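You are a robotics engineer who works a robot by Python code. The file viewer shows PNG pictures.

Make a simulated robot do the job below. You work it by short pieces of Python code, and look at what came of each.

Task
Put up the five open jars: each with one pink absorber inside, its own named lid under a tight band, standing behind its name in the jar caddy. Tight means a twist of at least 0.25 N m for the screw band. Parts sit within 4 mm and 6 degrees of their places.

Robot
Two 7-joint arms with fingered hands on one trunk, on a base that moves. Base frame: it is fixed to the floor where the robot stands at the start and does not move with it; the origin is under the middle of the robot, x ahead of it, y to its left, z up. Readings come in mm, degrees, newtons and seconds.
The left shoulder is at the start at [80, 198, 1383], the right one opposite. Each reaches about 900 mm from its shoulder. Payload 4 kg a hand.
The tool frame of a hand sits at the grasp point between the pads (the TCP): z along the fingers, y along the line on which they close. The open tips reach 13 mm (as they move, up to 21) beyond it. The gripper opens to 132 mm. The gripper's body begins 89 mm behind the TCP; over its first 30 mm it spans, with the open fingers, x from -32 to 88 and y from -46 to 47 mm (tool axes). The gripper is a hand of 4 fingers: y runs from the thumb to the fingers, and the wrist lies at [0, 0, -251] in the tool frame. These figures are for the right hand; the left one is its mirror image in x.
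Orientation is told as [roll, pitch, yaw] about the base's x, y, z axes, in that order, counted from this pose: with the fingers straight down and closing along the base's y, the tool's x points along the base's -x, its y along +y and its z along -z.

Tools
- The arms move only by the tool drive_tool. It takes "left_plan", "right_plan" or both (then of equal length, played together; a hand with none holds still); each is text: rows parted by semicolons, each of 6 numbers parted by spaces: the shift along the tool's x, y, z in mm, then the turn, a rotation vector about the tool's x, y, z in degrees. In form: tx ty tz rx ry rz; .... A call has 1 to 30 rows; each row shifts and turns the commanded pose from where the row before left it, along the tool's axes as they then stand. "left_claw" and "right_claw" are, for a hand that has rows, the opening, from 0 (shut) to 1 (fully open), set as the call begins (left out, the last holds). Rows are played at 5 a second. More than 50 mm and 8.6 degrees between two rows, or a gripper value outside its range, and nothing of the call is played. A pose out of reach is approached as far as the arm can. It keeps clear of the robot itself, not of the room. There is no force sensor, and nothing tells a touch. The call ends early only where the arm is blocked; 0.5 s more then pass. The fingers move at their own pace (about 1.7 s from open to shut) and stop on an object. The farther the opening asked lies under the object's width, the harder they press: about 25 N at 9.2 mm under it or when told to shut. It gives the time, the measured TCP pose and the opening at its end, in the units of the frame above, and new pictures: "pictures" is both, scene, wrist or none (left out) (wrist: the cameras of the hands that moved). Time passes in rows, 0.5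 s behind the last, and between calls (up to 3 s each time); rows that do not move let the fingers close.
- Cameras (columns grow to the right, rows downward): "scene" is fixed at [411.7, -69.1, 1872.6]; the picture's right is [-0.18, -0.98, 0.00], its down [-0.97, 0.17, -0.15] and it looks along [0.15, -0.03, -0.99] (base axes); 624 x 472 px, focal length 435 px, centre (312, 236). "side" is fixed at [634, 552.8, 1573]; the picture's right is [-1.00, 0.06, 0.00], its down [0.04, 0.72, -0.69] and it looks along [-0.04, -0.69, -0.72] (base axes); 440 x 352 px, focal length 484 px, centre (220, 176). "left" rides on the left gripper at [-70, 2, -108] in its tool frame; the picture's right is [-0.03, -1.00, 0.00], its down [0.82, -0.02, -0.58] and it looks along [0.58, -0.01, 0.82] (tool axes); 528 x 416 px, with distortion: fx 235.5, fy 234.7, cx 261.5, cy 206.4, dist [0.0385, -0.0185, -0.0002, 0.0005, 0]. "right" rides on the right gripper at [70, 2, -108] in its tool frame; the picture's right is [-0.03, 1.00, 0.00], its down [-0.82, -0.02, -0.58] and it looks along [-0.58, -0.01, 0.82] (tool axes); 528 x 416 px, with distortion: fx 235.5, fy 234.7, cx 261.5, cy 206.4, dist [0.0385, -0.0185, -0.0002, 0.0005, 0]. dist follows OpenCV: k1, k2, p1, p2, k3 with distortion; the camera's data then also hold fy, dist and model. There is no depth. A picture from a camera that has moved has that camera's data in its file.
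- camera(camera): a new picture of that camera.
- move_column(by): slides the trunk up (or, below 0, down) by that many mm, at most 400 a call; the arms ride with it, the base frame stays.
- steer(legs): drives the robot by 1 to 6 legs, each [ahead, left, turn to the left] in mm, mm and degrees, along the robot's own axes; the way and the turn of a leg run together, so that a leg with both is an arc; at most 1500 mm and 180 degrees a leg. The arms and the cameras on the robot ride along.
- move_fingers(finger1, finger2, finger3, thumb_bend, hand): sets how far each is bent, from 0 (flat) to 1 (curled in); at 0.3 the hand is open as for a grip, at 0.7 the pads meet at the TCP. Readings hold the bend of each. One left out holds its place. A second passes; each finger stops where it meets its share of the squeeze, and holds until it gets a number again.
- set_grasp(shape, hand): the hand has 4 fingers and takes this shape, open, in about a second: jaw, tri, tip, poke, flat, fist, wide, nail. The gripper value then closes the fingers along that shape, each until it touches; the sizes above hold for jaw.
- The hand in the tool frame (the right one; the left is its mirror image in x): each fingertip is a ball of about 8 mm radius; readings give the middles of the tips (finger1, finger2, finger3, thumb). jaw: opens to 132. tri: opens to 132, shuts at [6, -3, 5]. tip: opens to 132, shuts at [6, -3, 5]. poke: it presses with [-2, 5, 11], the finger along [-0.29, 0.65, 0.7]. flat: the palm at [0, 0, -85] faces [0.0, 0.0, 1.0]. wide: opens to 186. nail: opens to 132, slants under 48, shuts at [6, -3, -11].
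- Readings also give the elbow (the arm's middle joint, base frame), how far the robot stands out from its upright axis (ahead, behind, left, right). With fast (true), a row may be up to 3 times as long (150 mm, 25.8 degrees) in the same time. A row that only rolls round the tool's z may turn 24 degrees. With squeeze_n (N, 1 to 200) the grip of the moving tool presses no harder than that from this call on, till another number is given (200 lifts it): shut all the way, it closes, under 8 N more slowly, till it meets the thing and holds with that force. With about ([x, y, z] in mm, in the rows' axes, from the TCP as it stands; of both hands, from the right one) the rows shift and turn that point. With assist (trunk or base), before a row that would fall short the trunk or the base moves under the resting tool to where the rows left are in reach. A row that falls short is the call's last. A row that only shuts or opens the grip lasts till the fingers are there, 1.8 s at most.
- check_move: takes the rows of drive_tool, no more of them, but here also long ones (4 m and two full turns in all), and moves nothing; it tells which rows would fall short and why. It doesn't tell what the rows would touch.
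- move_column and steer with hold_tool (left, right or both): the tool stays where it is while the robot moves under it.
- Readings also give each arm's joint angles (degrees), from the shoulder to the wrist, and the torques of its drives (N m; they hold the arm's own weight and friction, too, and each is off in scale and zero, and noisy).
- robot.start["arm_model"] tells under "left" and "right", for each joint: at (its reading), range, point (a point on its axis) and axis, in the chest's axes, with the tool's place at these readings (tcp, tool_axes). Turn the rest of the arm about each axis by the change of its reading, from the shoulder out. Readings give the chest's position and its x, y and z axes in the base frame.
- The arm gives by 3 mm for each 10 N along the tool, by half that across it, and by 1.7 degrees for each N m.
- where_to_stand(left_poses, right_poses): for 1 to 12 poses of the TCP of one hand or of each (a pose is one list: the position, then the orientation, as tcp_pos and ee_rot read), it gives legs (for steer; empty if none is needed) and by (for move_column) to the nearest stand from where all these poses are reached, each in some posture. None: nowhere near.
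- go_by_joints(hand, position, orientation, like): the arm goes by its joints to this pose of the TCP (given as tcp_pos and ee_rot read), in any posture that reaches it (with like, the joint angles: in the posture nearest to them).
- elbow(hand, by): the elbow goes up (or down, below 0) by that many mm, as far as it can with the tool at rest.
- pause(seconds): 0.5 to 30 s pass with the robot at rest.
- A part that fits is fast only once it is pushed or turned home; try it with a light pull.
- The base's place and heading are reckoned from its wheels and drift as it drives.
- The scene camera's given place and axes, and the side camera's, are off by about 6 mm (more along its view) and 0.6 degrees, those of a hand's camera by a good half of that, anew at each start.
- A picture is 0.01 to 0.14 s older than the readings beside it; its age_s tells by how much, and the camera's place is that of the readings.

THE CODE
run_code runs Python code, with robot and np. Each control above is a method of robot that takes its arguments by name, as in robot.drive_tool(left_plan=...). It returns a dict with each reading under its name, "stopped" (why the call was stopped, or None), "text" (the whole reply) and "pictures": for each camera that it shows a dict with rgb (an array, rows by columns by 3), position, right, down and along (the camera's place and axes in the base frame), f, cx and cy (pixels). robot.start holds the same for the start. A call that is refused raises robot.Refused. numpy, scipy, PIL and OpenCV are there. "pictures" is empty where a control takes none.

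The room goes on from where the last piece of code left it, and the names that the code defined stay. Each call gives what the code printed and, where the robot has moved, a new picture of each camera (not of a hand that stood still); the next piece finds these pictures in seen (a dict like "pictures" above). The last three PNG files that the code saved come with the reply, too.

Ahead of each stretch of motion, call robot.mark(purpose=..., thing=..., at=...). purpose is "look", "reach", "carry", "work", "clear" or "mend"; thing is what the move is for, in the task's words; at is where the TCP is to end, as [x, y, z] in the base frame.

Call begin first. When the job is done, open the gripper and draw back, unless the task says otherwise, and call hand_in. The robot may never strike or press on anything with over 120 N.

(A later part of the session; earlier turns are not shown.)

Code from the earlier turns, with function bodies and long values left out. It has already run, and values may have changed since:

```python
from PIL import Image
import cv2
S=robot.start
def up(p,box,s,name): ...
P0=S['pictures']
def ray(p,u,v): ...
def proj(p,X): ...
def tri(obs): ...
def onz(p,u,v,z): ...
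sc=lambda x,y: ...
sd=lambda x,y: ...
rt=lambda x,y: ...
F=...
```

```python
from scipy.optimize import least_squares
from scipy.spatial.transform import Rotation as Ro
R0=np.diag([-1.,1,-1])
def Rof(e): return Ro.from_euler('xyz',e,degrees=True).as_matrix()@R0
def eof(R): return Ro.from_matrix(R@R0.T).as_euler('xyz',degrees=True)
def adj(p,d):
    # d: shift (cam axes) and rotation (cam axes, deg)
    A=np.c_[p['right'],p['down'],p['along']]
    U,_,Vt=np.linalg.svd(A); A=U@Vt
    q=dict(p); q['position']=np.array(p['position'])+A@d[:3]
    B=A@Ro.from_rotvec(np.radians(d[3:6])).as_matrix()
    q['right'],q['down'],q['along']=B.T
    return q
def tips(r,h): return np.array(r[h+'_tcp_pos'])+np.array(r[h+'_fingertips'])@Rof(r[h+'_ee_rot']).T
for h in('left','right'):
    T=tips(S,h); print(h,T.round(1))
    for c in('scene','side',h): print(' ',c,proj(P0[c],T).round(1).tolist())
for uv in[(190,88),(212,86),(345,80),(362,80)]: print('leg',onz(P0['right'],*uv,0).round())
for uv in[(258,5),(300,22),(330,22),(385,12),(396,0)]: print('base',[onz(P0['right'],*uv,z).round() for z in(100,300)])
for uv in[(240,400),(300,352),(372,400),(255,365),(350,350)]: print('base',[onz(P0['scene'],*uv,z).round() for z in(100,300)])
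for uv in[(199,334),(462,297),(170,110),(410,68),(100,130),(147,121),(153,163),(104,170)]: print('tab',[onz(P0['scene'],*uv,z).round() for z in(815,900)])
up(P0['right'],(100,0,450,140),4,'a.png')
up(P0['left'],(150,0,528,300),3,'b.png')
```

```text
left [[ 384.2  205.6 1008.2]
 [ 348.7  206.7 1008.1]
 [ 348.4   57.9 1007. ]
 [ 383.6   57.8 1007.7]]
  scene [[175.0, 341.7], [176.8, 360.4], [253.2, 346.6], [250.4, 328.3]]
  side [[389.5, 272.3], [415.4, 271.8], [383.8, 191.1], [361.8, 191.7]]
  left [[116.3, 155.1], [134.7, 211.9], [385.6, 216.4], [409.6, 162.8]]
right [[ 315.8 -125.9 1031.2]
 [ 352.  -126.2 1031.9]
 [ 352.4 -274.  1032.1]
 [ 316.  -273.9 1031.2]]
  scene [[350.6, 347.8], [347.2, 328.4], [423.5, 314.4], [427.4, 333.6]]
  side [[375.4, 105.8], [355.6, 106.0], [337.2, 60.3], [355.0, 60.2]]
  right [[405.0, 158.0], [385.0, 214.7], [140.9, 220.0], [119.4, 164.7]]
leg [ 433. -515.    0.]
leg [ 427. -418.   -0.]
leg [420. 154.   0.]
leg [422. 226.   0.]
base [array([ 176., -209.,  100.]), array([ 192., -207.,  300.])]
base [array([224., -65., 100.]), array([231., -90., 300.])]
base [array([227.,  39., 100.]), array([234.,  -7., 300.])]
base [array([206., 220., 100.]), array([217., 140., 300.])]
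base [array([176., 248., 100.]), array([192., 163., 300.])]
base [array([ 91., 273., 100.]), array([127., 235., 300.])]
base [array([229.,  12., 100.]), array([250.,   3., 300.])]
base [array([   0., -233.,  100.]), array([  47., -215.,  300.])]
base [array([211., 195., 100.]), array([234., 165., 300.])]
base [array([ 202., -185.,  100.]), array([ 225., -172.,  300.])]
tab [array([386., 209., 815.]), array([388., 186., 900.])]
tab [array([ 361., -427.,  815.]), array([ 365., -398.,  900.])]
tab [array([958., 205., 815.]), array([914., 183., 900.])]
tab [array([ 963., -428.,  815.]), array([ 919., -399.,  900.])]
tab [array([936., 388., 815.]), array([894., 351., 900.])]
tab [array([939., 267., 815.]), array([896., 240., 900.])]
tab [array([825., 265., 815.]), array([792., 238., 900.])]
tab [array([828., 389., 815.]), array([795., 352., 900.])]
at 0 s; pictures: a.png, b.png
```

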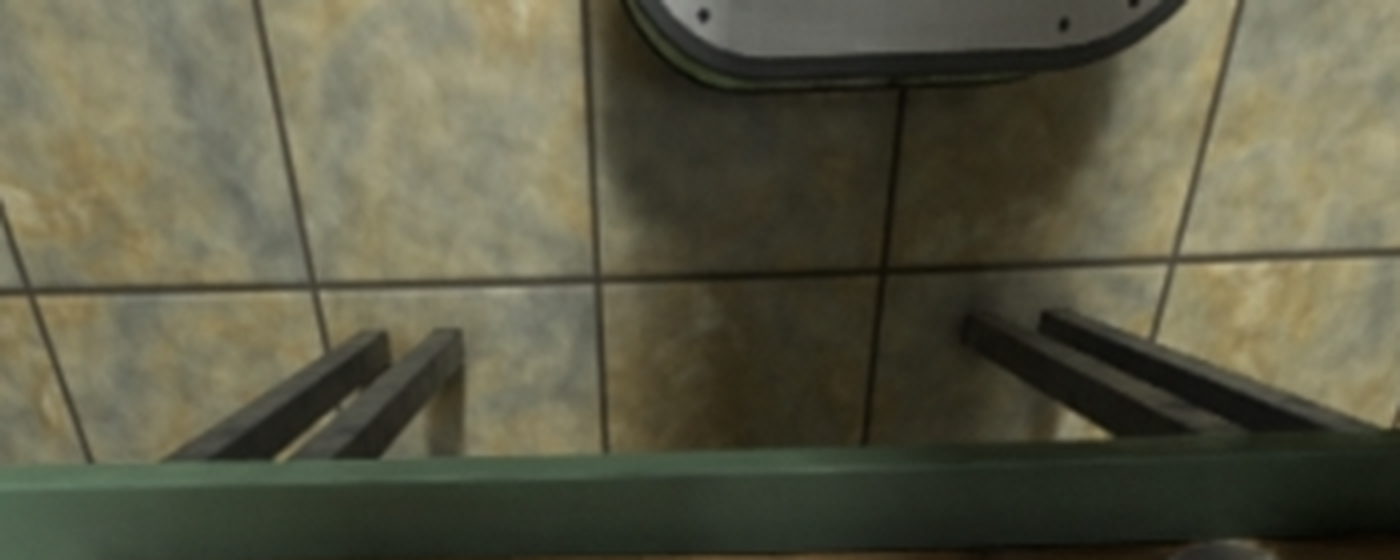

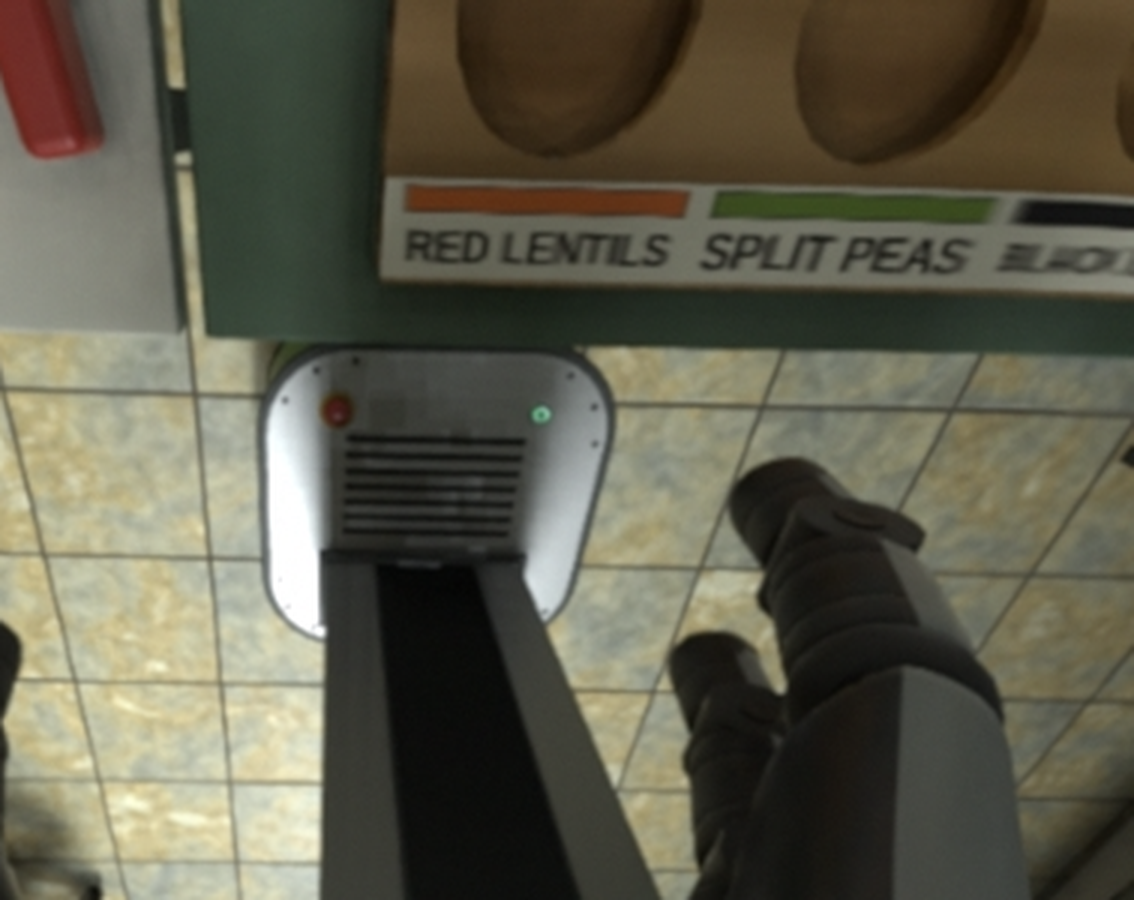

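```python
AM=S['arm_model']
def fk(h,q,full=False):
    m=AM[h]; R=np.eye(3); t=np.zeros(3); pts=[]; axs=[]
    for i in range(7):
        a=np.array(m['axis'][i]); a=a/np.linalg.norm(a); p=np.array(m['point'][i])
        pts.append(R@p+t); axs.append(R@a)
        Ri=Ro.from_rotvec(a*np.radians(q[i]-m['at'][i])).as_matrix()
        t=t+R@(p-Ri@p); R=R@Ri
    P=R@np.array(m['tcp'])+t; Rt=R@np.array(m['tool_axes']).T
    return (P,Rt,np.array(pts),np.array(axs)) if full else (P,Rt)
def ik(h,P,R,q0,chest,it=60):
    lo,hi=np.array(AM[h]['range']).T; q=np.array(q0,float); Pc=np.array(P)-chest
    for k in range(it):
        p,r,pts,axs=fk(h,q,True)
        e=np.r_[Pc-p,200*Ro.from_matrix(R@r.T).as_rotvec()]
        if np.linalg.norm(e)<0.2: break
        J=np.r_[np.cross(axs,p-pts).T,200*axs.T]
        free=np.ones(7,bool)
        for _ in range(3):
            Jf=J*free
            dq=np.degrees(Jf.T@np.linalg.solve(Jf@Jf.T+25*np.eye(6),e))
            bad=((q<=lo+1e-6)&(dq<0))|((q>=hi-1e-6)&(dq>0))
            if not bad.any(): break
            free&=~bad
        dq*=min(1,15/max(abs(dq).max(),1e-9))
        q=np.clip(q+dq,lo,hi)
    return q,np.linalg.norm(e)
def Rdown(yaw): return Rof([0,0,yaw])
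def Rhold(psi,tilt,h='left'):
    # fingers point along heading psi (deg, base yaw), tilted down; camera on top
    z=np.array([np.cos(np.radians(psi))*np.cos(np.radians(tilt)),np.sin(np.radians(psi))*np.cos(np.radians(tilt)),-np.sin(np.radians(tilt))])
    upv=np.array([0,0,1.])-z*z[2]; upv/=np.linalg.norm(upv)
    x=-upv if h=='left' else upv
    return np.c_[x,np.cross(z,x),z]
qL=S['left_joint angles']; qR=S['right_joint angles']
jars={'K':(842,88),'W':(848,-8),'G':(838,-110),'R':(828,-248),'Y':(863,-340)}
for b in[(200,-60,1383),(200,-60,1250),(230,-80,1250),(260,-100,1250),(260,-100,1200)]:
    ch=np.array(b,float); print('base',b)
    for n,P in [('jK',(842,88,905)),('jK+',(842,88,970)),('jW',(848,-8,905)),('jY',(863,-340,905)),('h0',(465,72,905)),('h2',(465,-135,905)),('h2+',(465,-135,1000)),('h3+',(465,-240,1000)),('h4',(465,-340,905)),('a0',(540,150,825)),('a3',(554,-192,825))]:
        q,e=ik('right',P,Rdown(0),qR,ch); print('  R',n,q.round(),round(e,1))
    for n,P in jars.items():
        q,e=ik('left',(*P,855),Rhold(-45,12),qL,ch); print('  L',n,q.round(),round(e,1))
```

```text
base (200, -60, 1383)
  R jK [-32.  80. -18.   8. 159.  81. 100.] 46.0
  R jK+ [-32.  83. -16.  12. 154.  91.  96.] 31.3
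  R jW [-24.  80. -18.   7. 158.  80.  91.] 13.3
  R jY [  8.  49.   8.  29. 147. 104.  49.] 0.1
  R h0 [-61.  -2.  21.  94. 119. 149.  89.] 0.0
  R h2 [-33. -34.  29. 117. 121. 147.  64.] 0.0
  R h2+ [-33. -57.  72. 103. 106. 164.  49.] 0.0
  R h3+ [ -5. -64.  69. 112. 110. 160.  25.] 0.0
  R h4 [ 24. -49.  47. 109. 129. 135.  15.] 0.0
  R a0 [-57.  26.  -1.  68. 142. 114. 110.] 0.0
  R a3 [-13. -22.  24.  98. 137. 124.  60.] 0.0
  L K [ 18.  34. -24.  52. 112. -71.  -6.] 0.0
  L W [  4.  30. -24.  58. 113. -56. -10.] 0.1
  L G [-11.  12.  36.   3. 136. -48. -37.] 0.0
  L R [-29.  41. -22.  36. 152. -31. -53.] 0.1
  L Y [-37.  52. -22.  25. 164. -25. -65.] 47.2
base (200, -60, 1250)
  R jK [-32.  79. -11.  21. 146. 109.  88.] 22.6
  R jK+ [-32.  76.  -3.  29. 137. 126.  79.] 12.4
  R jW [-24.  60.   6.  34. 136. 126.  69.] 0.1
  R jY [  8.  44.  28.  35. 130. 134.  32.] 0.0
  R h0 [-61. -25.  85.  58. 107. 163.  77.] 0.0
  R h2 [-33. -66.  85. 100. 106. 164.  49.] 5.8
  R h2+ [-33. -66.  95.  99. 106. 164.  49.] 65.6
  R h3+ [ -5. -66.  95.  97. 106. 164.  21.] 92.7
  R h4 [ 24. -66.  77. 109. 106. 164.  -8.] 12.1
  R a0 [-57.  15.  29.  68. 121. 147.  88.] 0.0
  R a3 [-13. -38.  59.  94. 112. 157.  36.] 0.1
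  L K [  -0.   15.   -9.  126.  164.  100. -146.] 155.1
  L W [-18.  12. -26. 104. 164.   9. -83.] 104.9
  L G [-27.  17. -26. 100. 164.  12. -84.] 74.5
  L R [-37.  28. -26.  88. 164.  11. -81.] 38.0
  L Y [-37.  47. -26.  61.  72. -10.  22.] 0.0
base (230, -80, 1250)
  R jK [-34.  79. -10.  22. 145. 110.  89.] 7.3
  R jK+ [-34.  85. -10.  21. 140. 118.  85.] 0.1
  R jW [-27.  51.  14.  40. 130. 134.  67.] 0.2
  R jY [  6.  31.  40.  39. 125. 142.  28.] 0.0
  R h0 [-66. -24.  85.  57. 107. 162.  83.] 0.1
  R h2 [-42. -66.  80. 106. 106. 164.  58.] 9.8
  R h2+ [-42. -66.  95.  99. 106. 164.  58.] 73.6
  R h3+ [-14. -66.  95.  96. 106. 164.  29.] 115.2
  R h4 [ 22. -66.  63. 125. 106. 164.  -6.] 18.3
  R a0 [-62.  16.  28.  68. 121. 147.  92.] 0.1
  R a3 [-19. -41.  57. 101. 111. 158.  40.] 0.0
  L K [   5.   14.   -8.  131.  164.  112. -154.] 161.0
  L W [-16. -48.  92.  28. 164.  -8. -76.] 103.1
  L G [-27.  11. -26. 108. 164.  14. -85.] 76.0
  L R [-37.  21. -26.  97. 164.  15. -83.] 38.1
  L Y [-41.  38. -26.  74. 164.   7. -78.] 21.9
base (260, -100, 1250)
  R jK [-37.  70.  -3.  29. 140. 118.  88.] 0.2
  R jK+ [-37.  70.   3.  31. 132. 132.  79.] 0.0
  R jW [-30.  44.  21.  44. 126. 140.  66.] 0.0
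  R jY [  5.  21.  50.  42. 120. 148.  25.] 0.0
  R h0 [-71. -22.  83.  56. 107. 163.  88.] 0.0
  R h2 [-52. -66.  78. 108. 106. 164.  68.] 11.5
  R h2+ [-52. -66.  95.  98. 106. 164.  68.] 77.8
  R h3+ [-25. -66.  95.  95. 106. 164.  40.] 134.5
  R h4 [ 19. -66.  50. 138. 106. 164.  -3.] 19.3
  R a0 [-66.  17.  28.  67. 122. 146.  97.] 0.0
  R a3 [-26. -43.  54. 106. 109. 160.  45.] 0.0
  L K [  11.   12.   -7.  135.  164.  123. -162.] 166.1
  L W [-17.   1. -26. 117. 164.  13. -86.] 111.5
  L G [-27.   4. -26. 115. 164.  15. -85.] 77.5
  L R [-38.  15. -26. 105. 164.  17. -85.] 37.7
  L Y [-41.  30. -26.  85. 164.  12. -81.] 22.3
base (260, -100, 1200)
  R jK [-37.  69.   2.  31. 134. 129.  81.] 0.2
  R jK+ [-37.  74.   6.  29. 126. 139.  74.] 0.0
  R jW [-30.  45.  29.  39. 119. 148.  59.] 0.0
  R jY [  5.  22.  59.  35. 113. 156.  18.] 0.1
  R h0 [-71. -24.  95.  49. 106. 164.  87.] 11.0
  R h2 [-52. -66.  76. 118. 106. 164.  68.] 41.6
  R h2+ [-52. -66.  95. 106. 106. 164.  68.] 102.2
  R h3+ [-25. -66.  95. 104. 106. 164.  40.] 154.9
  R h4 [ 19. -66.  95.  87. 106. 164.  -3.] 119.9
  R a0 [-66.  13.  46.  56. 115. 154.  91.] 0.0
  R a3 [-26. -57.  78.  97. 106. 164.  42.] 0.1
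  L K [  14.   15.   -4.  136.  164.  132. -165.] 154.0
  L W [  -8.    9.   -9.  136.  164.   96. -138.] 125.4
  L G [-27.  -2.  -9. 120. 164.  39. -99.] 78.3
  L R [-38.   8. -12. 109. 164.  32. -93.] 38.7
  L Y [-42.  30. -26.  96. 164.  25. -88.] 24.5
at 0 s; pictures: none, as the robot has not moved
```

```python
def rot(a,deg):
    a=np.array(a,float); a/=np.linalg.norm(a); t=np.radians(deg)
    K=np.array([[0,-a[2],a[1]],[a[2],0,-a[0]],[-a[1],a[0],0]])
    return np.eye(3)+np.sin(t)*K+(1-np.cos(t))*K@K
def ang(a,u,v):
    u=u-a*(a@u); v=v-a*(a@v); return np.degrees(np.arctan2(a@np.cross(u,v),u@v))
wrap=lambda x:(x+180)%360-180
class Arm:
    def __init__(s,h):
        m=AM[h]; s.h=h; s.at=np.array(m['at']); s.lo,s.hi=np.array(m['range']).T
        s.p=np.array(m['point']); s.a=np.array(m['axis']); s.a/=np.linalg.norm(s.a,axis=1)[:,None]
        s.Rt=np.array(m['tool_axes']).T; s.w=s.p[5]
        s.f=s.w-s.p[1]; s.f[2]=0; s.f/=np.linalg.norm(s.f)
        c=lambda v:complex(v@s.f,v[2])
        s.l=[c(s.p[2]-s.p[1]),c(s.p[3]-s.p[2]),c(s.w-s.p[3])]
    def sols(s,P,R,chest,head=0,step=3):
        Rb=rot([0,0,1],head); P=Rb.T@(np.array(P)-chest); R=Rb.T@R
        W=P-251.3*R[:,2]; d=W-s.p[1]
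        d1=ang(s.a[0],s.f,d); w=complex(np.hypot(d[0],d[1]),d[2]); out=[]
        q1=s.at[0]+d1
        if not s.lo[0]<=q1<=s.hi[0]: return np.zeros((0,7))
        L=np.abs(s.l); A0=np.degrees(np.angle(s.l)); R1=rot(s.a[0],d1)
        for phi in np.arange(-120,60,step):
            e=w-L[2]*np.exp(1j*np.radians(phi)); c=(abs(e)**2-L[0]**2-L[1]**2)/(2*L[0]*L[1])
            if abs(c)>1: continue
            for sg in(1,-1):
                b=sg*np.arccos(c); t1=np.degrees(np.angle(e)-np.arctan2(L[1]*np.sin(b),L[0]+L[1]*np.cos(b))); t2=t1+np.degrees(b)
                d2=wrap(t1-A0[0]); d3=wrap(t2-A0[1]-d2); d4=wrap(phi-A0[2]-d2-d3)
                q=np.r_[q1,wrap(s.at[1:4]+[d2,d3,d4])]
                if (q<s.lo[:4]).any() or (q>s.hi[:4]).any(): continue
                M=(R1@rot(s.a[1],d2+d3+d4)).T@R@s.Rt.T
                a5,a6,a7=s.a[4:]; v=M@a7; c56=a5@a6
                al=(c56*(a6@a7)-a5@v)/(c56**2-1); be=(c56*(a5@v)-a6@a7)/(c56**2-1)
                g2=(1-al**2-be**2-2*al*be*c56)/(1-c56**2)
                if g2<0: continue
                for s2 in(1,-1):
                    z=al*a5+be*a6+s2*np.sqrt(g2)*np.cross(a5,a6)
                    d6=ang(a6,a7,z); d5=ang(a5,z,v)
                    M7=(rot(a5,d5)@rot(a6,d6)).T@M; u=np.cross(a7,[1,0.3,0.1]); d7=ang(a7,u,M7@u)
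                    out.append(np.r_[q,wrap(s.at[4:]+[d5,d6,d7])])
        return np.array(out).reshape(-1,7)
    def best(s,P,R,chest,head=0,sg=None,j7=False):
        Q=s.sols(P,R,np.array(chest,float),head)
        if sg is not None: Q=Q[np.sign(Q[:,5])==sg]
        if not len(Q): return None,-99
        n=7 if j7 else 6
        m=np.minimum(Q-s.lo,s.hi-Q)[:,:n].min(1); i=m.argmax(); return Q[i],m[i]
AR={'left':Arm('left'),'right':Arm('right')}
q,m=AR['right'].best((800,-200,905),Rdown(0),(200,-60,1300)); print(q,m,fk('right',q))
def show(h,n,P,R,ch,head=0,sgs=(1,-1),j7=False):
    s=f'  {h[0]} {n:5s}'
    for sg in sgs:
        q,m=AR[h].best(P,R,ch,head,sg,j7); s+=f' | {None if q is None else q.round().astype(int).tolist()} m={m:.0f}'
    print(s)
holes={i:(465,72-103*i) for i in range(5)}
for ch in[(190,-110,1383),(190,-110,1330),(190,-110,1280),(230,-110,1330)]:
    print(ch)
    for h in('left','right'):
        for n,P in jars.items():
            if (h=='left' and n in 'KWG') or (h=='right' and n in 'WGRY'): show(h,n,(*P,905),Rdown(0),ch,sgs=(1,))
        for n,P in holes.items():
            for z in(905,960): show(h,f'h{n}',(*P,z),Rdown(0),ch,sgs=(1,))
    for n,P in jars.items():
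        for h,ps in(('left',-35),('right',35)): show(h,'hold'+n,(*P,855),Rhold(ps,12,h),ch,j7=True)
```

```text
| [-49, -43, 72, 82, 122, 146, -100] m=18
  l h3    | [-59, -22, 63, 62, 134, 129, -77] m=30
  l h3    | [-59, -25, 74, 60, 126, 140, -85] m=21
  l h4    | [-65, 7, 39, 57, 134, 129, -71] m=30
  l h4    | [-65, 1, 59, 45, 130, 134, -74] m=30
  r W     | None m=-99
  r G     | [-19, 61, -6, 27, 150, 98, 79] m=14
  r R     | [-6, 37, 14, 43, 142, 115, 58] m=22
  r Y     | [3, 53, 4, 28, 148, 102, 55] m=16
  r h0    | [-63, -8, 53, 58, 134, 129, 106] m=30
  r h0    | [-63, -10, 64, 55, 126, 140, 99] m=24
  r h1    | [-55, -28, 58, 76, 130, 134, 95] m=30
  r h1    | [-55, -32, 71, 74, 122, 146, 86] m=18
  r h2    | [-42, -38, 48, 99, 126, 140, 78] m=24
  r h2    | [-42, -50, 71, 91, 122, 146, 73] m=16
  r h3    | [-20, -44, 40, 113, 126, 140, 56] m=22
  r h3    | [-20, -53, 57, 110, 116, 153, 45] m=11
  r h4    | [9, -45, 38, 116, 126, 140, 27] m=21
  r h4    | [9, -53, 55, 113, 116, 153, 16] m=11
  l holdK | [21, 13, 14, 33, -101, 64, 135] m=31 | [21, 13, 14, 33, 113, -64, -10] m=31
  r holdK | None m=-99 | None m=-99
  l holdW | [7, 9, 12, 42, -91, 49, 141] m=31 | [7, 9, 12, 42, 114, -49, -13] m=38
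  r holdW | [-23, 20, 4, 36, -42, 24, 115] m=30 | [-23, 20, 4, 36, 150, -24, -52] m=14
  l holdG | [-9, 6, 17, 41, -73, 33, 138] m=34 | [-9, 6, 17, 41, 123, -33, -25] m=39
  r holdG | [-9, 6, 17, 41, -73, 33, 138] m=34 | [-9, 6, 17, 41, 123, -33, -25] m=39
  l holdR | [-29, 19, 6, 35, -26, 21, 103] m=32 | [-29, 19, 6, 35, 165, -21, -67] m=-1
  r holdR | [13, 4, 19, 41, -96, 55, 141] m=31 | [13, 4, 19, 41, 113, -55, -10] m=39
  l holdY | None m=-99 | None m=-99
  r holdY | [24, 29, 3, 23, -100, 68, 127] m=21 | [24, 29, 3, 23, 117, -68, -16] m=21
(190, -110, 1330)
  l K     | [0, 39, 19, 42, 137, 124, -133] m=27
  l W     | [-9, 44, 16, 37, 139, 119, -121] m=25
  l G     | [-19, 52, 7, 35, 142, 115, -109] m=22
  l h0    | [-5, -53, 54, 114, 116, 153, -150] m=11
  l h0    | [-5, -66, 75, 108, 107, 163, -158] m=0
  l h1    | [-31, -55, 67, 100, 122, 146, -117] m=11
  l h1    | [-31, -61, 80, 99, 107, 163, -132] m=1
  l h2    | [-49, -43, 71, 83, 122, 146, -100] m=18
  l h2    | [-49, -51, 90, 76, 116, 153, -106] m=5
  l h3    | [-59, -25, 73, 61, 126, 140, -85] m=22
  l h3    | [-59, -26, 82, 58, 116, 153, -96] m=11
  l h4    | [-65, 1, 58, 46, 130, 134, -74] m=30
  l h4    | [-65, 0, 73, 36, 126, 140, -78] m=22
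  r W     | None m=-99
  r G     | [-19, 52, 7, 34, 142, 115, 71] m=22
  r R     | [-6, 37, 17, 49, 134, 129, 50] m=30
  r Y     | [3, 50, 4, 42, 139, 119, 46] m=25
  r h0    | [-63, -10, 63, 56, 126, 140, 99] m=24
  r h0    | [-63, -13, 79, 46, 122, 146, 94] m=16
  r h1    | [-55, -32, 70, 74, 122, 146, 86] m=18
  r h1    | [-55, -38, 88, 65, 116, 153, 80] m=7
  r h2    | [-42, -50, 70, 91, 122, 146, 73] m=16
  r h2    | [-42, -59, 89, 85, 116, 153, 67] m=6
  r h3    | [-20, -52, 56, 111, 116, 153, 45] m=11
  r h3    | [-20, -64, 77, 105, 107, 163, 37] m=1
  r h4    | [9, -53, 54, 113, 116, 153, 16] m=11
  r h4    | [9, -65, 75, 108, 107, 163, 8] m=1
  l holdK | [21, -1, 37, 34, -107, 63, 146] m=26 | [21, 2, 27, 44, 105, -63, 4] m=42
  r holdK | [-34, 21, 9, 40, -6, 10, 91] m=35 | [-34, 19, 34, 4, -176, -23, -83] m=-12
  l holdW | [7, -8, 49, 26, -94, 48, 146] m=24 | [7, 0, 20, 55, 100, -47, 4] m=46
  r holdW | [-23, 3, 32, 34, -61, 17, 139] m=32 | [-23, 6, 22, 45, 116, -15, -22] m=43
  l holdG | [-9, -11, 51, 26, -78, 32, 144] m=24 | [-9, -2, 23, 55, 99, -30, 0] m=49
  r holdG | [-9, -11, 51, 26, -78, 32, 144] m=24 | [-9, -2, 23, 55, 100, -30, 0] m=49
  l holdR | [-29, 5, 23, 44, -53, 9, 137] m=35 | [-29, 12, 7, 58, 111, -8, -19] m=33
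  r holdR | [13, -12, 52, 27, -99, 55, 145] m=25 | [13, -4, 24, 56, 101, -54, 6] m=50
  l holdY | [-36, 42, -7, 26, -1, 20, 82] m=19 | [-36, 48, -3, 7, -170, -30, -84] m=-6
  r holdY | [24, 11, 24, 35, -110, 67, 145] m=27 | [24, 15, 11, 47, 105, -67, 5] m=37
(190, -110, 1280)
  l K     | [0, 37, 27, 41, 130, 134, -140] m=30
  l W     | [-9, 42, 25, 35, 134, 129, -127] m=30
  l G     | [-19, 53, 6, 43, 134, 129, -117] m=30
  l h0    | [-5, -64, 73, 109, 107, 163, -158] m=1
  l h0    | None m=-99
  l h1    | [-31, -59, 78, 100, 107, 163, -132] m=1
  l h1    | None m=-99
  l h2    | [-49, -50, 88, 77, 116, 153, -106] m=7
  l h2    | None m=-99
  l h3    | [-59, -25, 80, 60, 116, 153, -96] m=11
  l h3    | None m=-99
  l h4    | [-65, 0, 72, 37, 126, 140, -78] m=23
  l h4    | [-65, 1, 83, 27, 122, 146, -83] m=12
  r W     | None m=-99
  r G     | [-19, 53, 6, 43, 134, 129, 63] m=30
  r R     | [-6, 32, 36, 38, 130, 134, 46] m=30
  r Y     | [3, 47, 17, 39, 134, 129, 41] m=30
  r h0    | [-63, -13, 77, 47, 122, 146, 94] m=18
  r h0    | [-63, -13, 91, 37, 116, 153, 88] m=4
  r h1    | [-55, -38, 86, 67, 116, 153, 80] m=9
  r h1    | None m=-99
  r h2    | [-42, -58, 87, 86, 116, 153, 67] m=8
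  r h2    | None m=-99
  r h3    | [-20, -63, 75, 106, 107, 163, 37] m=1
  r h3    | None m=-99
  r h4    | [9, -64, 73, 108, 107, 163, 8] m=1
  r h4    | None m=-99
  l holdK | [21, -11, 60, 24, -110, 63, 150] m=22 | [21, -5, 36, 51, 99, -64, 16] m=49
  r holdK | [-34, 7, 37, 32, -15, 3, 103] m=30 | [-34, 10, 27, 42, 38, -1, 52] m=40
  l holdW | [7, -17, 64, 25, -101, 47, 155] m=17 | [7, -6, 28, 63, 91, -49, 18] m=54
  r holdW | [-23, -8, 57, 23, -71, 15, 151] m=21 | [-23, -2, 32, 51, 75, -15, 20] m=49
  l holdG | [-9, -20, 72, 18, -84, 31, 151] m=16 | [-9, -8, 30, 63, 82, -31, 20] m=56
  r holdG | [-9, -20, 72, 18, -84, 31, 151] m=16 | [-9, -8, 30, 63, 82, -31, 20] m=56
  l holdR | [-29, 3, 19, 62, -140, 11, -137] m=24 | [-29, -2, 33, 51, 61, -8, 32] m=49
  r holdR | [13, -21, 67, 27, -105, 54, 153] m=19 | [13, -10, 31, 64, 93, -56, 19] m=56
  l holdY | [-36, 23, 16, 37, 26, 3, 63] m=35 | [-36, 31, -5, 52, -56, -2, 147] m=21
  r holdY | [24, -1, 51, 23, -112, 67, 149] m=21 | [24, 5, 25, 51, 100, -68, 16] m=49
(230, -110, 1330)
  l K     | [0, 22, 39, 42, 134, 129, -136] m=30
  l W     | [-10, 29, 29, 45, 134, 129, -126] m=30
  l G     | [-20, 38, 14, 51, 134, 129, -116] m=30
  l h0    | [-6, -55, 43, 126, 116, 153, -149] m=11
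  l h0    | None m=-99
  l h1    | [-37, -53, 53, 114, 116, 153, -117] m=11
  l h1    | [-37, -66, 75, 109, 107, 163, -126] m=0
  l h2    | [-55, -48, 71, 89, 122, 146, -94] m=18
  l h2    | [-55, -57, 89, 83, 116, 153, -100] m=6
  l h3    | [-64, -30, 76, 64, 126, 140, -79] m=19
  l h3    | [-64, -32, 85, 61, 116, 153, -90] m=10
  l h4    | [-70, -4, 63, 46, 130, 134, -70] m=30
  l h4    | [-70, -4, 71, 44, 122, 146, -78] m=18
  r W     | [-29, 61, 1, 25, 146, 106, 85] m=18
  r G     | [-20, 38, 14, 50, 134, 129, 64] m=30
  r R     | [-7, 18, 45, 40, 134, 129, 50] m=30
  r Y     | [3, 32, 23, 47, 134, 129, 40] m=30
  r h0    | [-68, -15, 67, 57, 126, 140, 104] m=24
  r h0    | [-68, -19, 83, 47, 122, 146, 99] m=12
  r h1    | [-61, -38, 71, 78, 122, 146, 92] m=18
  r h1    | [-61, -45, 89, 70, 116, 153, 86] m=6
  r h2    | [-48, -54, 67, 99, 122, 146, 80] m=12
  r h2    | [-48, -60, 80, 98, 107, 163, 65] m=1
  r h3    | [-24, -54, 47, 122, 116, 153, 50] m=11
  r h3    | None m=-99
  r h4    | [12, -55, 44, 125, 116, 153, 14] m=11
  r h4    | None m=-99
  l holdK | [23, -13, 46, 36, -109, 66, 146] m=26 | [23, -6, 26, 56, 103, -66, 9] m=52
  r holdK | [-38, 10, 18, 45, 23, 7, 64] m=43 | [-38, 20, -6, 62, -131, -4, -136] m=20
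  l holdW | [8, -20, 57, 29, -95, 49, 146] m=26 | [8, -11, 30, 57, 101, -48, 5] m=55
  r holdW | [-25, -9, 44, 35, -54, 14, 134] m=33 | [-25, -2, 22, 55, 105, -11, -12] m=48
  l holdG | [-10, -22, 58, 30, -77, 31, 144] m=28 | [-10, -13, 31, 58, 100, -28, -1] m=53
  r holdG | [-10, -22, 58, 30, -77, 31, 144] m=28 | [-10, -13, 31, 58, 100, -29, -1] m=53
  l holdR | [-32, -7, 35, 45, -35, 7, 120] m=43 | [-32, -2, 22, 55, 124, -5, -33] m=40
  r holdR | [14, -23, 59, 31, -100, 56, 144] m=28 | [14, -15, 31, 59, 101, -56, 6] m=51
  l holdY | [-39, 24, 4, 41, 24, 11, 62] m=30 | [-39, 24, 4, 41, -151, -11, -112] m=13
  r holdY | [26, -3, 38, 34, -111, 69, 144] m=28 | [26, 0, 29, 44, 105, -70, 6] m=42
at 0 s; pictures: none, as the robot has not moved
```

```python
robot.mark(purpose="reach",thing="pink absorbers",at=[560,17,975])
r=robot.steer(legs=[[194,-117,0]])
print(r['text'])
ST1=r
PA={n:robot.camera(camera=n)['pictures'][n] for n in('left','right','scene','side')}
r=robot.move_column(by=-35)
print(r['text'])
LAST=r
```

```text
clock: 2.3
left_tcp_pos: [560.3, 13.0, 1011.3]
left_ee_rot: [0.1, 0.3, -0.2]
left_grip_width: 131.9
left_shape: jaw
left_bend: [0.3, 0.3, 0.3, 0.3]
left_fingertips: [[-18.3, 73.7, 4.5], [17.2, 74.8, 4.6], [17.3, -74.0, 5.7], [-17.9, -74.1, 5.0]]
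left_joint angles: [-12.9, -54.1, 93.2, 74.2, 118.5, 149.6, -138.5]
left_joint torques: [-0.44, 3.85, 9.89, 6.75, 0.05, -0.17, -0.25]
left_elbow: [273.6, 80.5, 1174.3]
right_tcp_pos: [526.3, -318.3, 1035.3]
right_ee_rot: [0.2, 0.2, -0.3]
right_grip_width: 131.9
right_shape: jaw
right_bend: [0.3, 0.3, 0.3, 0.3]
right_fingertips: [[18.2, 74.2, 5.6], [-18.0, 73.9, 4.9], [-18.6, -73.9, 4.7], [17.8, -73.8, 5.6]]
right_joint angles: [0.5, -62.4, 92.3, 88.1, 105.8, 163.9, 15.3]
right_joint torques: [0.18, 1.09, 9.0, 7.41, -0.02, 0.02, 0.03]
right_elbow: [237.2, -314.2, 1177.2]
trunk travel left (down, up): [-792.0, 48.0]
robot x, y, heading: [194.5, -115.5, -0.5]
stands out: [462.0, 275.0, 291.0, 284.0]
chest position: [194.9, -118.5, 1383.2]
chest axes: [[1.0, -0.0029, -0.0021], [0.0029, 1.0, 0.0011], [0.0021, -0.0011, 1.0]]
clock: 3.4
left_tcp_pos: [558.3, 14.9, 977.7]
left_ee_rot: [0.0, 0.2, -0.2]
left_grip_width: 131.9
left_shape: jaw
left_bend: [0.3, 0.3, 0.3, 0.3]
left_fingertips: [[-18.3, 73.7, 4.5], [17.2, 74.8, 4.6], [17.3, -74.0, 5.7], [-17.9, -74.1, 5.0]]
left_joint angles: [-12.9, -53.7, 92.4, 74.5, 118.8, 149.2, -138.3]
left_joint torques: [0.0, 4.73, 9.86, 7.4, 0.15, -0.31, -0.21]
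left_elbow: [268.6, 82.5, 1143.3]
right_tcp_pos: [524.3, -317.1, 1002.9]
right_ee_rot: [0.1, 0.1, -0.3]
right_grip_width: 131.9
right_shape: jaw
right_bend: [0.3, 0.3, 0.3, 0.3]
right_fingertips: [[18.2, 74.2, 5.6], [-18.0, 73.9, 4.9], [-18.6, -73.9, 4.7], [17.8, -73.8, 5.6]]
right_joint angles: [0.5, -61.8, 91.4, 88.4, 105.9, 163.8, 15.4]
right_joint torques: [-0.04, 1.68, 8.61, 7.84, -0.02, -0.07, 0.09]
right_elbow: [237.4, -315.5, 1142.1]
trunk travel left (down, up): [-757.0, 83.0]
robot x, y, heading: [194.3, -115.4, -0.5]
stands out: [460.0, 275.0, 292.0, 283.0]
chest position: [193.5, -116.2, 1349.3]
chest axes: [[1.0, -0.0029, -0.0005], [0.0029, 1.0, 0.0], [0.0005, 0.0, 1.0]]
at 3 s; pictures: scene, right, left, side
```

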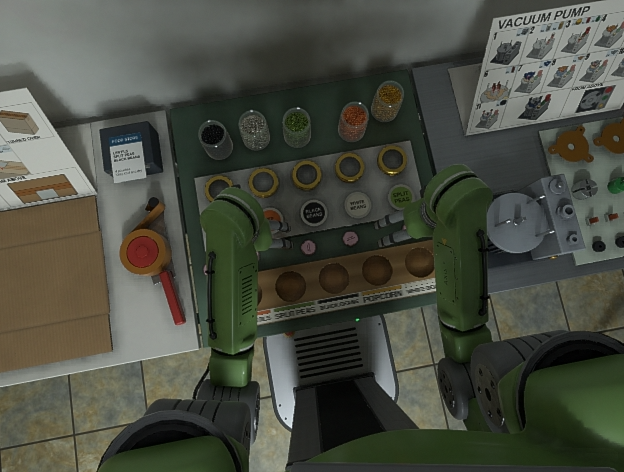

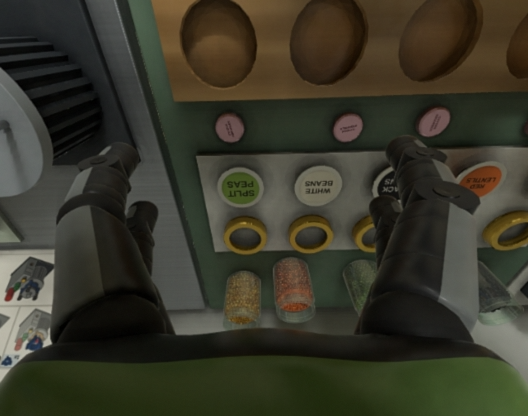

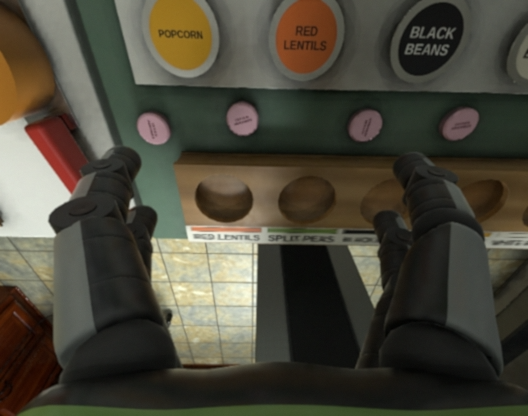

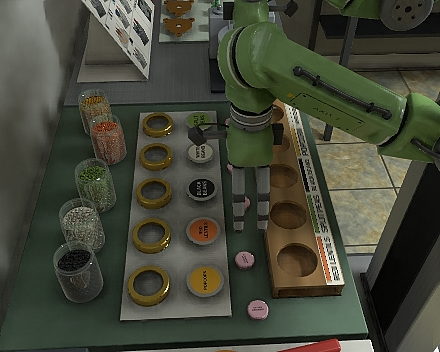

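```python
P1={k:dict(v) for k,v in seen.items()}
for k,p in P1.items(): print(k,{a:(np.round(b,4).tolist() if a not in('rgb','model') else '') for a,b in p.items()})
r=robot.camera(camera='left'); print(r['text'])
up(P1['right'],(140,0,528,340),3,'a.png')
up(P1['left'],(110,0,528,260),3,'b.png')
```

```text
scene {'position': [411.7, -69.1, 1872.6], 'right': [-0.1754, -0.9845, 0.0], 'down': [-0.9732, 0.1734, -0.151], 'along': [0.1487, -0.0265, -0.9885], 'f': 434.8, 'cx': 312.0, 'cy': 236.0, 'age_s': 0.038, 'rgb': ''}
right {'position': [455.1, -315.4, 1110.2], 'right': [0.0294, 0.9996, -0.0006], 'down': [0.8159, -0.0237, 0.5777], 'along': [0.5775, -0.0175, -0.8163], 'f': 235.5, 'cx': 261.5, 'cy': 206.4, 'fy': 234.7, 'dist': [0.0385, -0.0185, -0.0002, 0.0005, 0.0], 'model': '', 'age_s': 0.041, 'rgb': ''}
left {'position': [627.9, 17.8, 1084.8], 'right': [0.024, -0.9997, -0.0009], 'down': [-0.8153, -0.0201, 0.5786], 'along': [-0.5785, -0.0133, -0.8156], 'f': 235.5, 'cx': 261.5, 'cy': 206.4, 'fy': 234.7, 'dist': [0.0385, -0.0185, -0.0002, 0.0005, 0.0], 'model': '', 'age_s': 0.027, 'rgb': ''}
side {'position': [634.0, 552.8, 1573.0], 'right': [-0.9985, 0.0551, 0.0], 'down': [0.0398, 0.7206, -0.6922], 'along': [-0.0382, -0.6911, -0.7217], 'f': 483.6, 'cx': 220.0, 'cy': 176.0, 'age_s': 0.026, 'rgb': ''}
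taken
at 3 s; pictures: a.png, b.png
```

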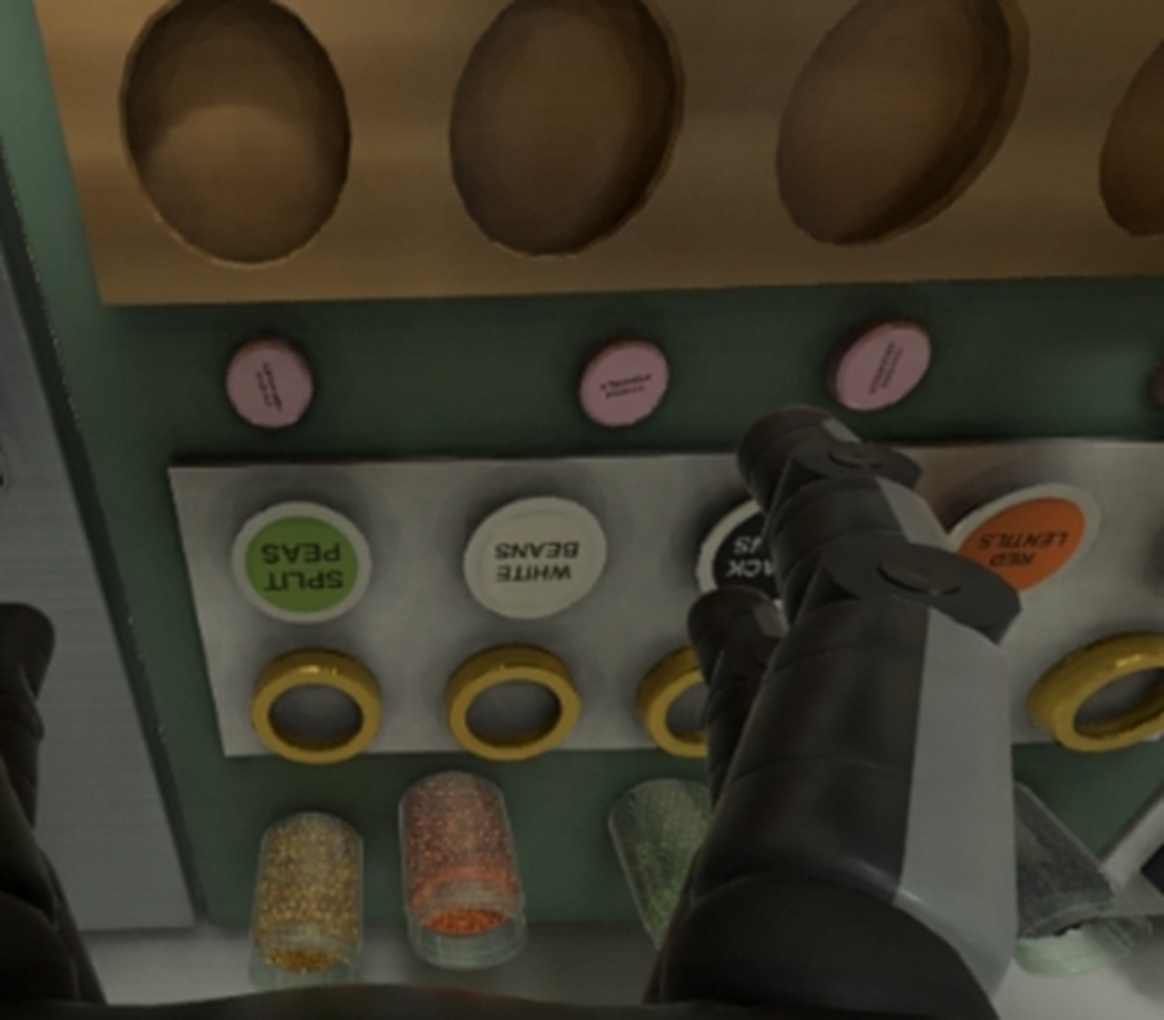

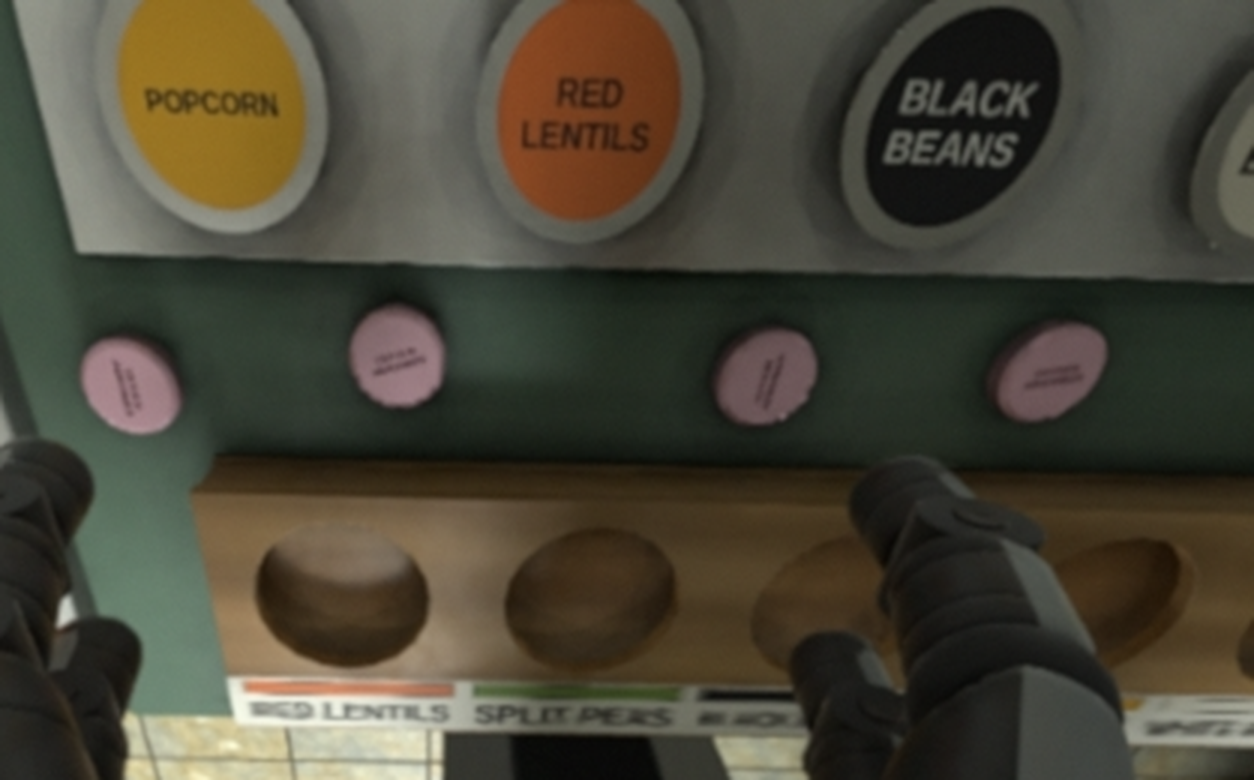

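```python
IM={'sc0':('scene',P0['scene'],0),'sd0':('side',P0['side'],0),'r0':('right',P0['right'],1),'l0':('left',P0['left'],1),'r1':('right',P1['right'],0),'l1':('left',P1['left'],0)}
r1=lambda x,y:(140+x/3-0.5,y/3-0.5)
l1=lambda x,y:(110+x/3-0.5,y/3-0.5)
l0=lambda x,y:(150+x/3-0.5,y/3-0.5)
PO=[]
for k,(a,b,c) in F.items():
    PO+=[(k,'sc0',a),(k,'sd0',b)]
    if c: PO.append((k,'r0',c))
for k,uv in dict(abs4=(269,386),abs3=(624,385),abs2=(884,366),lid4=(301,564),lid3=(535,558),band4=(317,714),band3=(514,712),matNR=(168,467),matFR=(225,756),cadFR=(103,305)).items(): PO.append((k,'r1',r1(*uv)))
for k,uv in dict(abs0=(130,388),abs1=(397,358),abs2=(768,377),abs3=(1052,372),lid0=(213,103),lid1=(589,112),lid2=(961,121),matNL=(77,252),cadFL=(192,490),hole0=(343,598),hole1=(591,601)).items(): PO.append((k,'l1',l1(*uv)))
PO+=[('cadFR','sc0',sc(1072,716)),('cadFR','sd0',sd(907,117)),('cadFL','sc0',sc(203,874)),('cadFL','sd0',sd(1011,868)),
 ('cadNL','sc0',sc(233,1076)),('cadNL','sd0',sd(1297,857)),('cadNL','l0',l0(381,280)),('cadNL','l1',l1(236,724)),('cadNL','r0',rt(1196,128)),
 ('tabNL','l0',l0(207,336)),('tabNL','sd0',sd(1390,1052))]
CAMS=['scene','side','left','right']
def cam_of(key,cal,off,pn=None):
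    c,p,old=IM[key]; q=adj(p,cal[c])
    if pn is not None and key in pn: q=adj(q,pn[key])
    if old:
        Rz=rot([0,0,1],off[2]); q['position']=Rz@q['position']+[off[0],off[1],0]
        for a in('right','down','along'): q[a]=Rz@q[a]
    return q
names=sorted({k for k,_,_ in PO})
X0={k:tri([(IM[i][1],uv) for kk,i,uv in PO if kk==k])[0] for k in names}
SIG={'scene':[6,6,9,.6,.6,.6],'side':[6,6,9,.6,.6,.6],'left':[3,3,4,.35,.35,.35],'right':[3,3,4,.35,.35,.35]}
def unpack(x):
    cal={c:x[6*i:6*i+6] for i,c in enumerate(CAMS)}; off=x[24:27]; X={k:x[27+3*i:30+3*i] for i,k in enumerate(names)}; return cal,off,X
def res(x):
    cal,off,X=unpack(x); cs={k:cam_of(k,cal,off) for k in IM}
    o=[(proj(cs[i],X[k])[0]-uv)/(1.5 if k[:3]=='jar' else .5) for k,i,uv in PO]
    o+=[cal[c]/SIG[c] for c in CAMS]+[off/[3,3,.4]]
    for g in('abs','lid','ban','hol','mat','jar'):
        z=np.array([X[k][2] for k in names if k[:3]==g]); o.append((z-z.mean())/.3)
    return np.concatenate(o)
s=least_squares(res,np.r_[np.zeros(27),np.concatenate([X0[k] for k in names])],loss='soft_l1')
CAL,OFF,X=unpack(s.x); print(s.cost)
for c in CAMS: print(c,CAL[c].round(2))
print(OFF.round(2))
sd_=np.sqrt(np.diag(np.linalg.inv(s.jac.T@s.jac)))
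for i,k in enumerate(names): print(k,X[k].round(1),sd_[27+3*i:30+3*i].round(1))
```

```text
27.121304753099317
scene [ 2.82  0.86 -0.35  0.28  0.84  0.41]
side [ 2.78  2.27  4.09  0.    0.24 -0.17]
left [-1.3  -0.9   2.13  0.08  0.09  0.18]
right [-0.66  2.44 -2.36  0.04  0.08 -0.1 ]
[ 0.73  1.92 -0.31]
abs0 [539.2 142.  806.2] [2.9 2.9 3.8]
abs1 [553.1  39.  806.2] [2.9 2.5 3.8]
abs2 [ 548.1 -102.4  806.3] [2.9 2.4 3.8]
abs3 [ 552.  -208.5  806.3] [2.9 2.5 3.8]
abs4 [ 547.9 -360.2  806.3] [3.1 2.9 3.8]
band0 [729.4  89.4 819.1] [3.2 2.9 3.8]
band1 [729.4 -21.7 819.1] [3.2 2.7 3.8]
band2 [ 728.9 -131.5  819.1] [3.2 2.6 3.8]
band3 [ 728.8 -241.2  819.2] [3.2 2.7 3.8]
band4 [ 728.  -351.5  819.1] [3.4 3.  3.8]
cadFL [510.1 116.5 832.9] [2.9 2.8 3.8]
cadFR [ 508.6 -413.4  834.9] [3.2 3.3 4.4]
cadNL [388.4 117.7 833.7] [3.1 2.8 3.8]
hole0 [461.   62.6 831.6] [2.9 2.6 3.7]
hole1 [460.9 -42.7 831.5] [2.9 2.4 3.7]
hole2 [ 460.2 -147.8  831.6] [3.  2.4 3.7]
hole3 [ 459.8 -253.2  831.5] [3.1 2.6 3.7]
hole4 [ 459.3 -359.6  831.6] [3.2 3.  3.7]
jarG [ 842.8 -127.   889.9] [4.2 3.9 4.5]
jarK [846.4  76.1 889.9] [4.2 3.8 4.5]
jarR [ 832.6 -268.5  889.9] [4.3 4.3 4.5]
jarW [853.1 -21.8 889.9] [4.2 3.9 4.5]
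jarY [ 869.3 -364.3  889.9] [4.6 4.8 4.5]
lid0 [628.5  89.9 822.3] [2.9 2.7 3.7]
lid1 [629.  -20.7 822.3] [2.9 2.4 3.7]
lid2 [ 628.6 -131.2  822.4] [2.9 2.4 3.7]
lid3 [ 627.9 -241.2  822.3] [3.  2.6 3.7]
lid4 [ 627.8 -351.4  822.3] [3.1 2.9 3.7]
matFL [775.8 148.8 803.2] [3.4 3.1 3.9]
matFR [ 774.8 -412.   803.2] [3.7 3.4 3.9]
matNL [585.3 149.8 803.3] [3.  3.  3.9]
matNR [ 584.8 -411.1  803.2] [3.2 3.2 3.9]
tabNL [356.4 189.4 792.2] [3.4 3.2 4.4]
at 3 s; pictures: none, as the robot has not moved
```

```python
from scipy.ndimage import map_coordinates, gaussian_filter
def circ(c,r,th): return np.c_[c[0]+r*np.cos(th),c[1]+r*np.sin(th),np.full(len(th),c[2])]
def edges(p,c,r,w=2.0,n=60,thr=8,side=None):
    img=p['rgb'].astype(float); H,W=img.shape[:2]
    th=np.linspace(0,2*np.pi,n,endpoint=False)
    Xc=circ(c,r,th)
    if ((Xc-p['position'])@p['along']).min()<20: return np.zeros((0,2))
    a=proj(p,Xc); t=proj(p,circ(c,r,th+.01))-a; t/=np.linalg.norm(t,axis=1)[:,None]; nr=np.c_[t[:,1],-t[:,0]]
    s=np.arange(-w-1,w+1.01,.25); out=[]
    v=np.array(c[:2])-p['position'][:2]; 
    for i in range(n):
        if not(w+2<a[i,0]<W-w-3 and w+2<a[i,1]<H-w-3): continue
        if side is not None:
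            dd=np.array([np.cos(th[i]),np.sin(th[i])])@(Xc[i,:2]-p['position'][:2])
            if dd*side<0: continue
        pr=0
        for k in(-.7,0,.7):
            q=a[i]+k*t[i]+s[:,None]*nr[i]
            pr=pr+np.stack([map_coordinates(img[...,j],[q[:,1],q[:,0]],order=1) for j in range(3)],1)/3
        g=np.linalg.norm(pr[6:]-pr[:-6],axis=1); ss=s[3:-3]; j=g.argmax()
        if g[j]<thr or j in(0,len(g)-1): continue
        m=(np.abs(ss-ss[j])<=1.0); wt=np.clip(g-0.6*g[j],0,None)*m
        out.append(a[i]+nr[i]*(wt@ss/wt.sum()))
    return np.array(out).reshape(-1,2)
def norm_xy(p,uv):
    if 'dist' in p:
        K=np.array([[p['f'],0,p['cx']],[0,p['fy'],p['cy']],[0,0,1]])
        return cv2.undistortPoints(uv.reshape(-1,1,2).astype(float),K,np.array(p['dist']))[:,0]
    return (uv-[p['cx'],p['cy']])/p['f']
def cres(p,xy,c,r):
    d=xy[:,:1]*p['right']+xy[:,1:]*p['down']+p['along']; o=p['position']
    t=(c[2]-o[2])/d[:,2]; Q=o+d*t[:,None]; e=Q[:,:2]-c[:2]; rr=np.linalg.norm(e,axis=1); u=e/rr[:,None]
    gx=t*(u@p['right'][:2]-(u*d[:,:2]).sum(1)*p['right'][2]/d[:,2]); gy=t*(u@p['down'][:2]-(u*d[:,:2]).sum(1)*p['down'][2]/d[:,2])
    return (rr-r)/np.hypot(gx,gy)*p['f']
def overlay(p,curves,box,s,name,pts=None,gain=1):
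    im=np.array(Image.fromarray(np.clip(p['rgb']*float(gain),0,255).astype(np.uint8)).crop(box).resize(((box[2]-box[0])*s,(box[3]-box[1])*s),Image.BICUBIC)).copy()
    for Xc in curves:
        if ((np.atleast_2d(Xc)-p['position'])@p['along']).min()<15: continue
        for u,v in (proj(p,Xc)+.5-box[:2])*s:
            if abs(u)<5e3 and abs(v)<5e3: cv2.circle(im,(int(u),int(v)),1,(0,255,255),-1)
    if pts is not None:
        for u,v in (pts+.5-box[:2])*s: cv2.circle(im,(int(u),int(v)),1,(255,0,0),-1)
    Image.fromarray(im).save(name)
TH=np.linspace(0,2*np.pi,48,endpoint=False)
GR={'lid':[822.3,27.],'band':[819.1,25.],'hole':[831.6,38.],'abs':[806.3,18.]}
C={k:X[k][:2].copy() for k in names if k[:-1] in GR}
cs={k:cam_of(k,CAL,OFF) for k in IM}
cur=[circ([*C[k],GR[k[:-1]][0]],GR[k[:-1]][1],TH) for k in C]
overlay(cs['r1'],cur,(140,0,528,340),3,'a.png')
overlay(cs['l1'],cur,(110,0,528,260),3,'b.png')
overlay(cs['sd0'],cur,(110,90,350,330),5,'c.png')
```

```text
at 3 s; pictures: a.png, b.png, c.png
```

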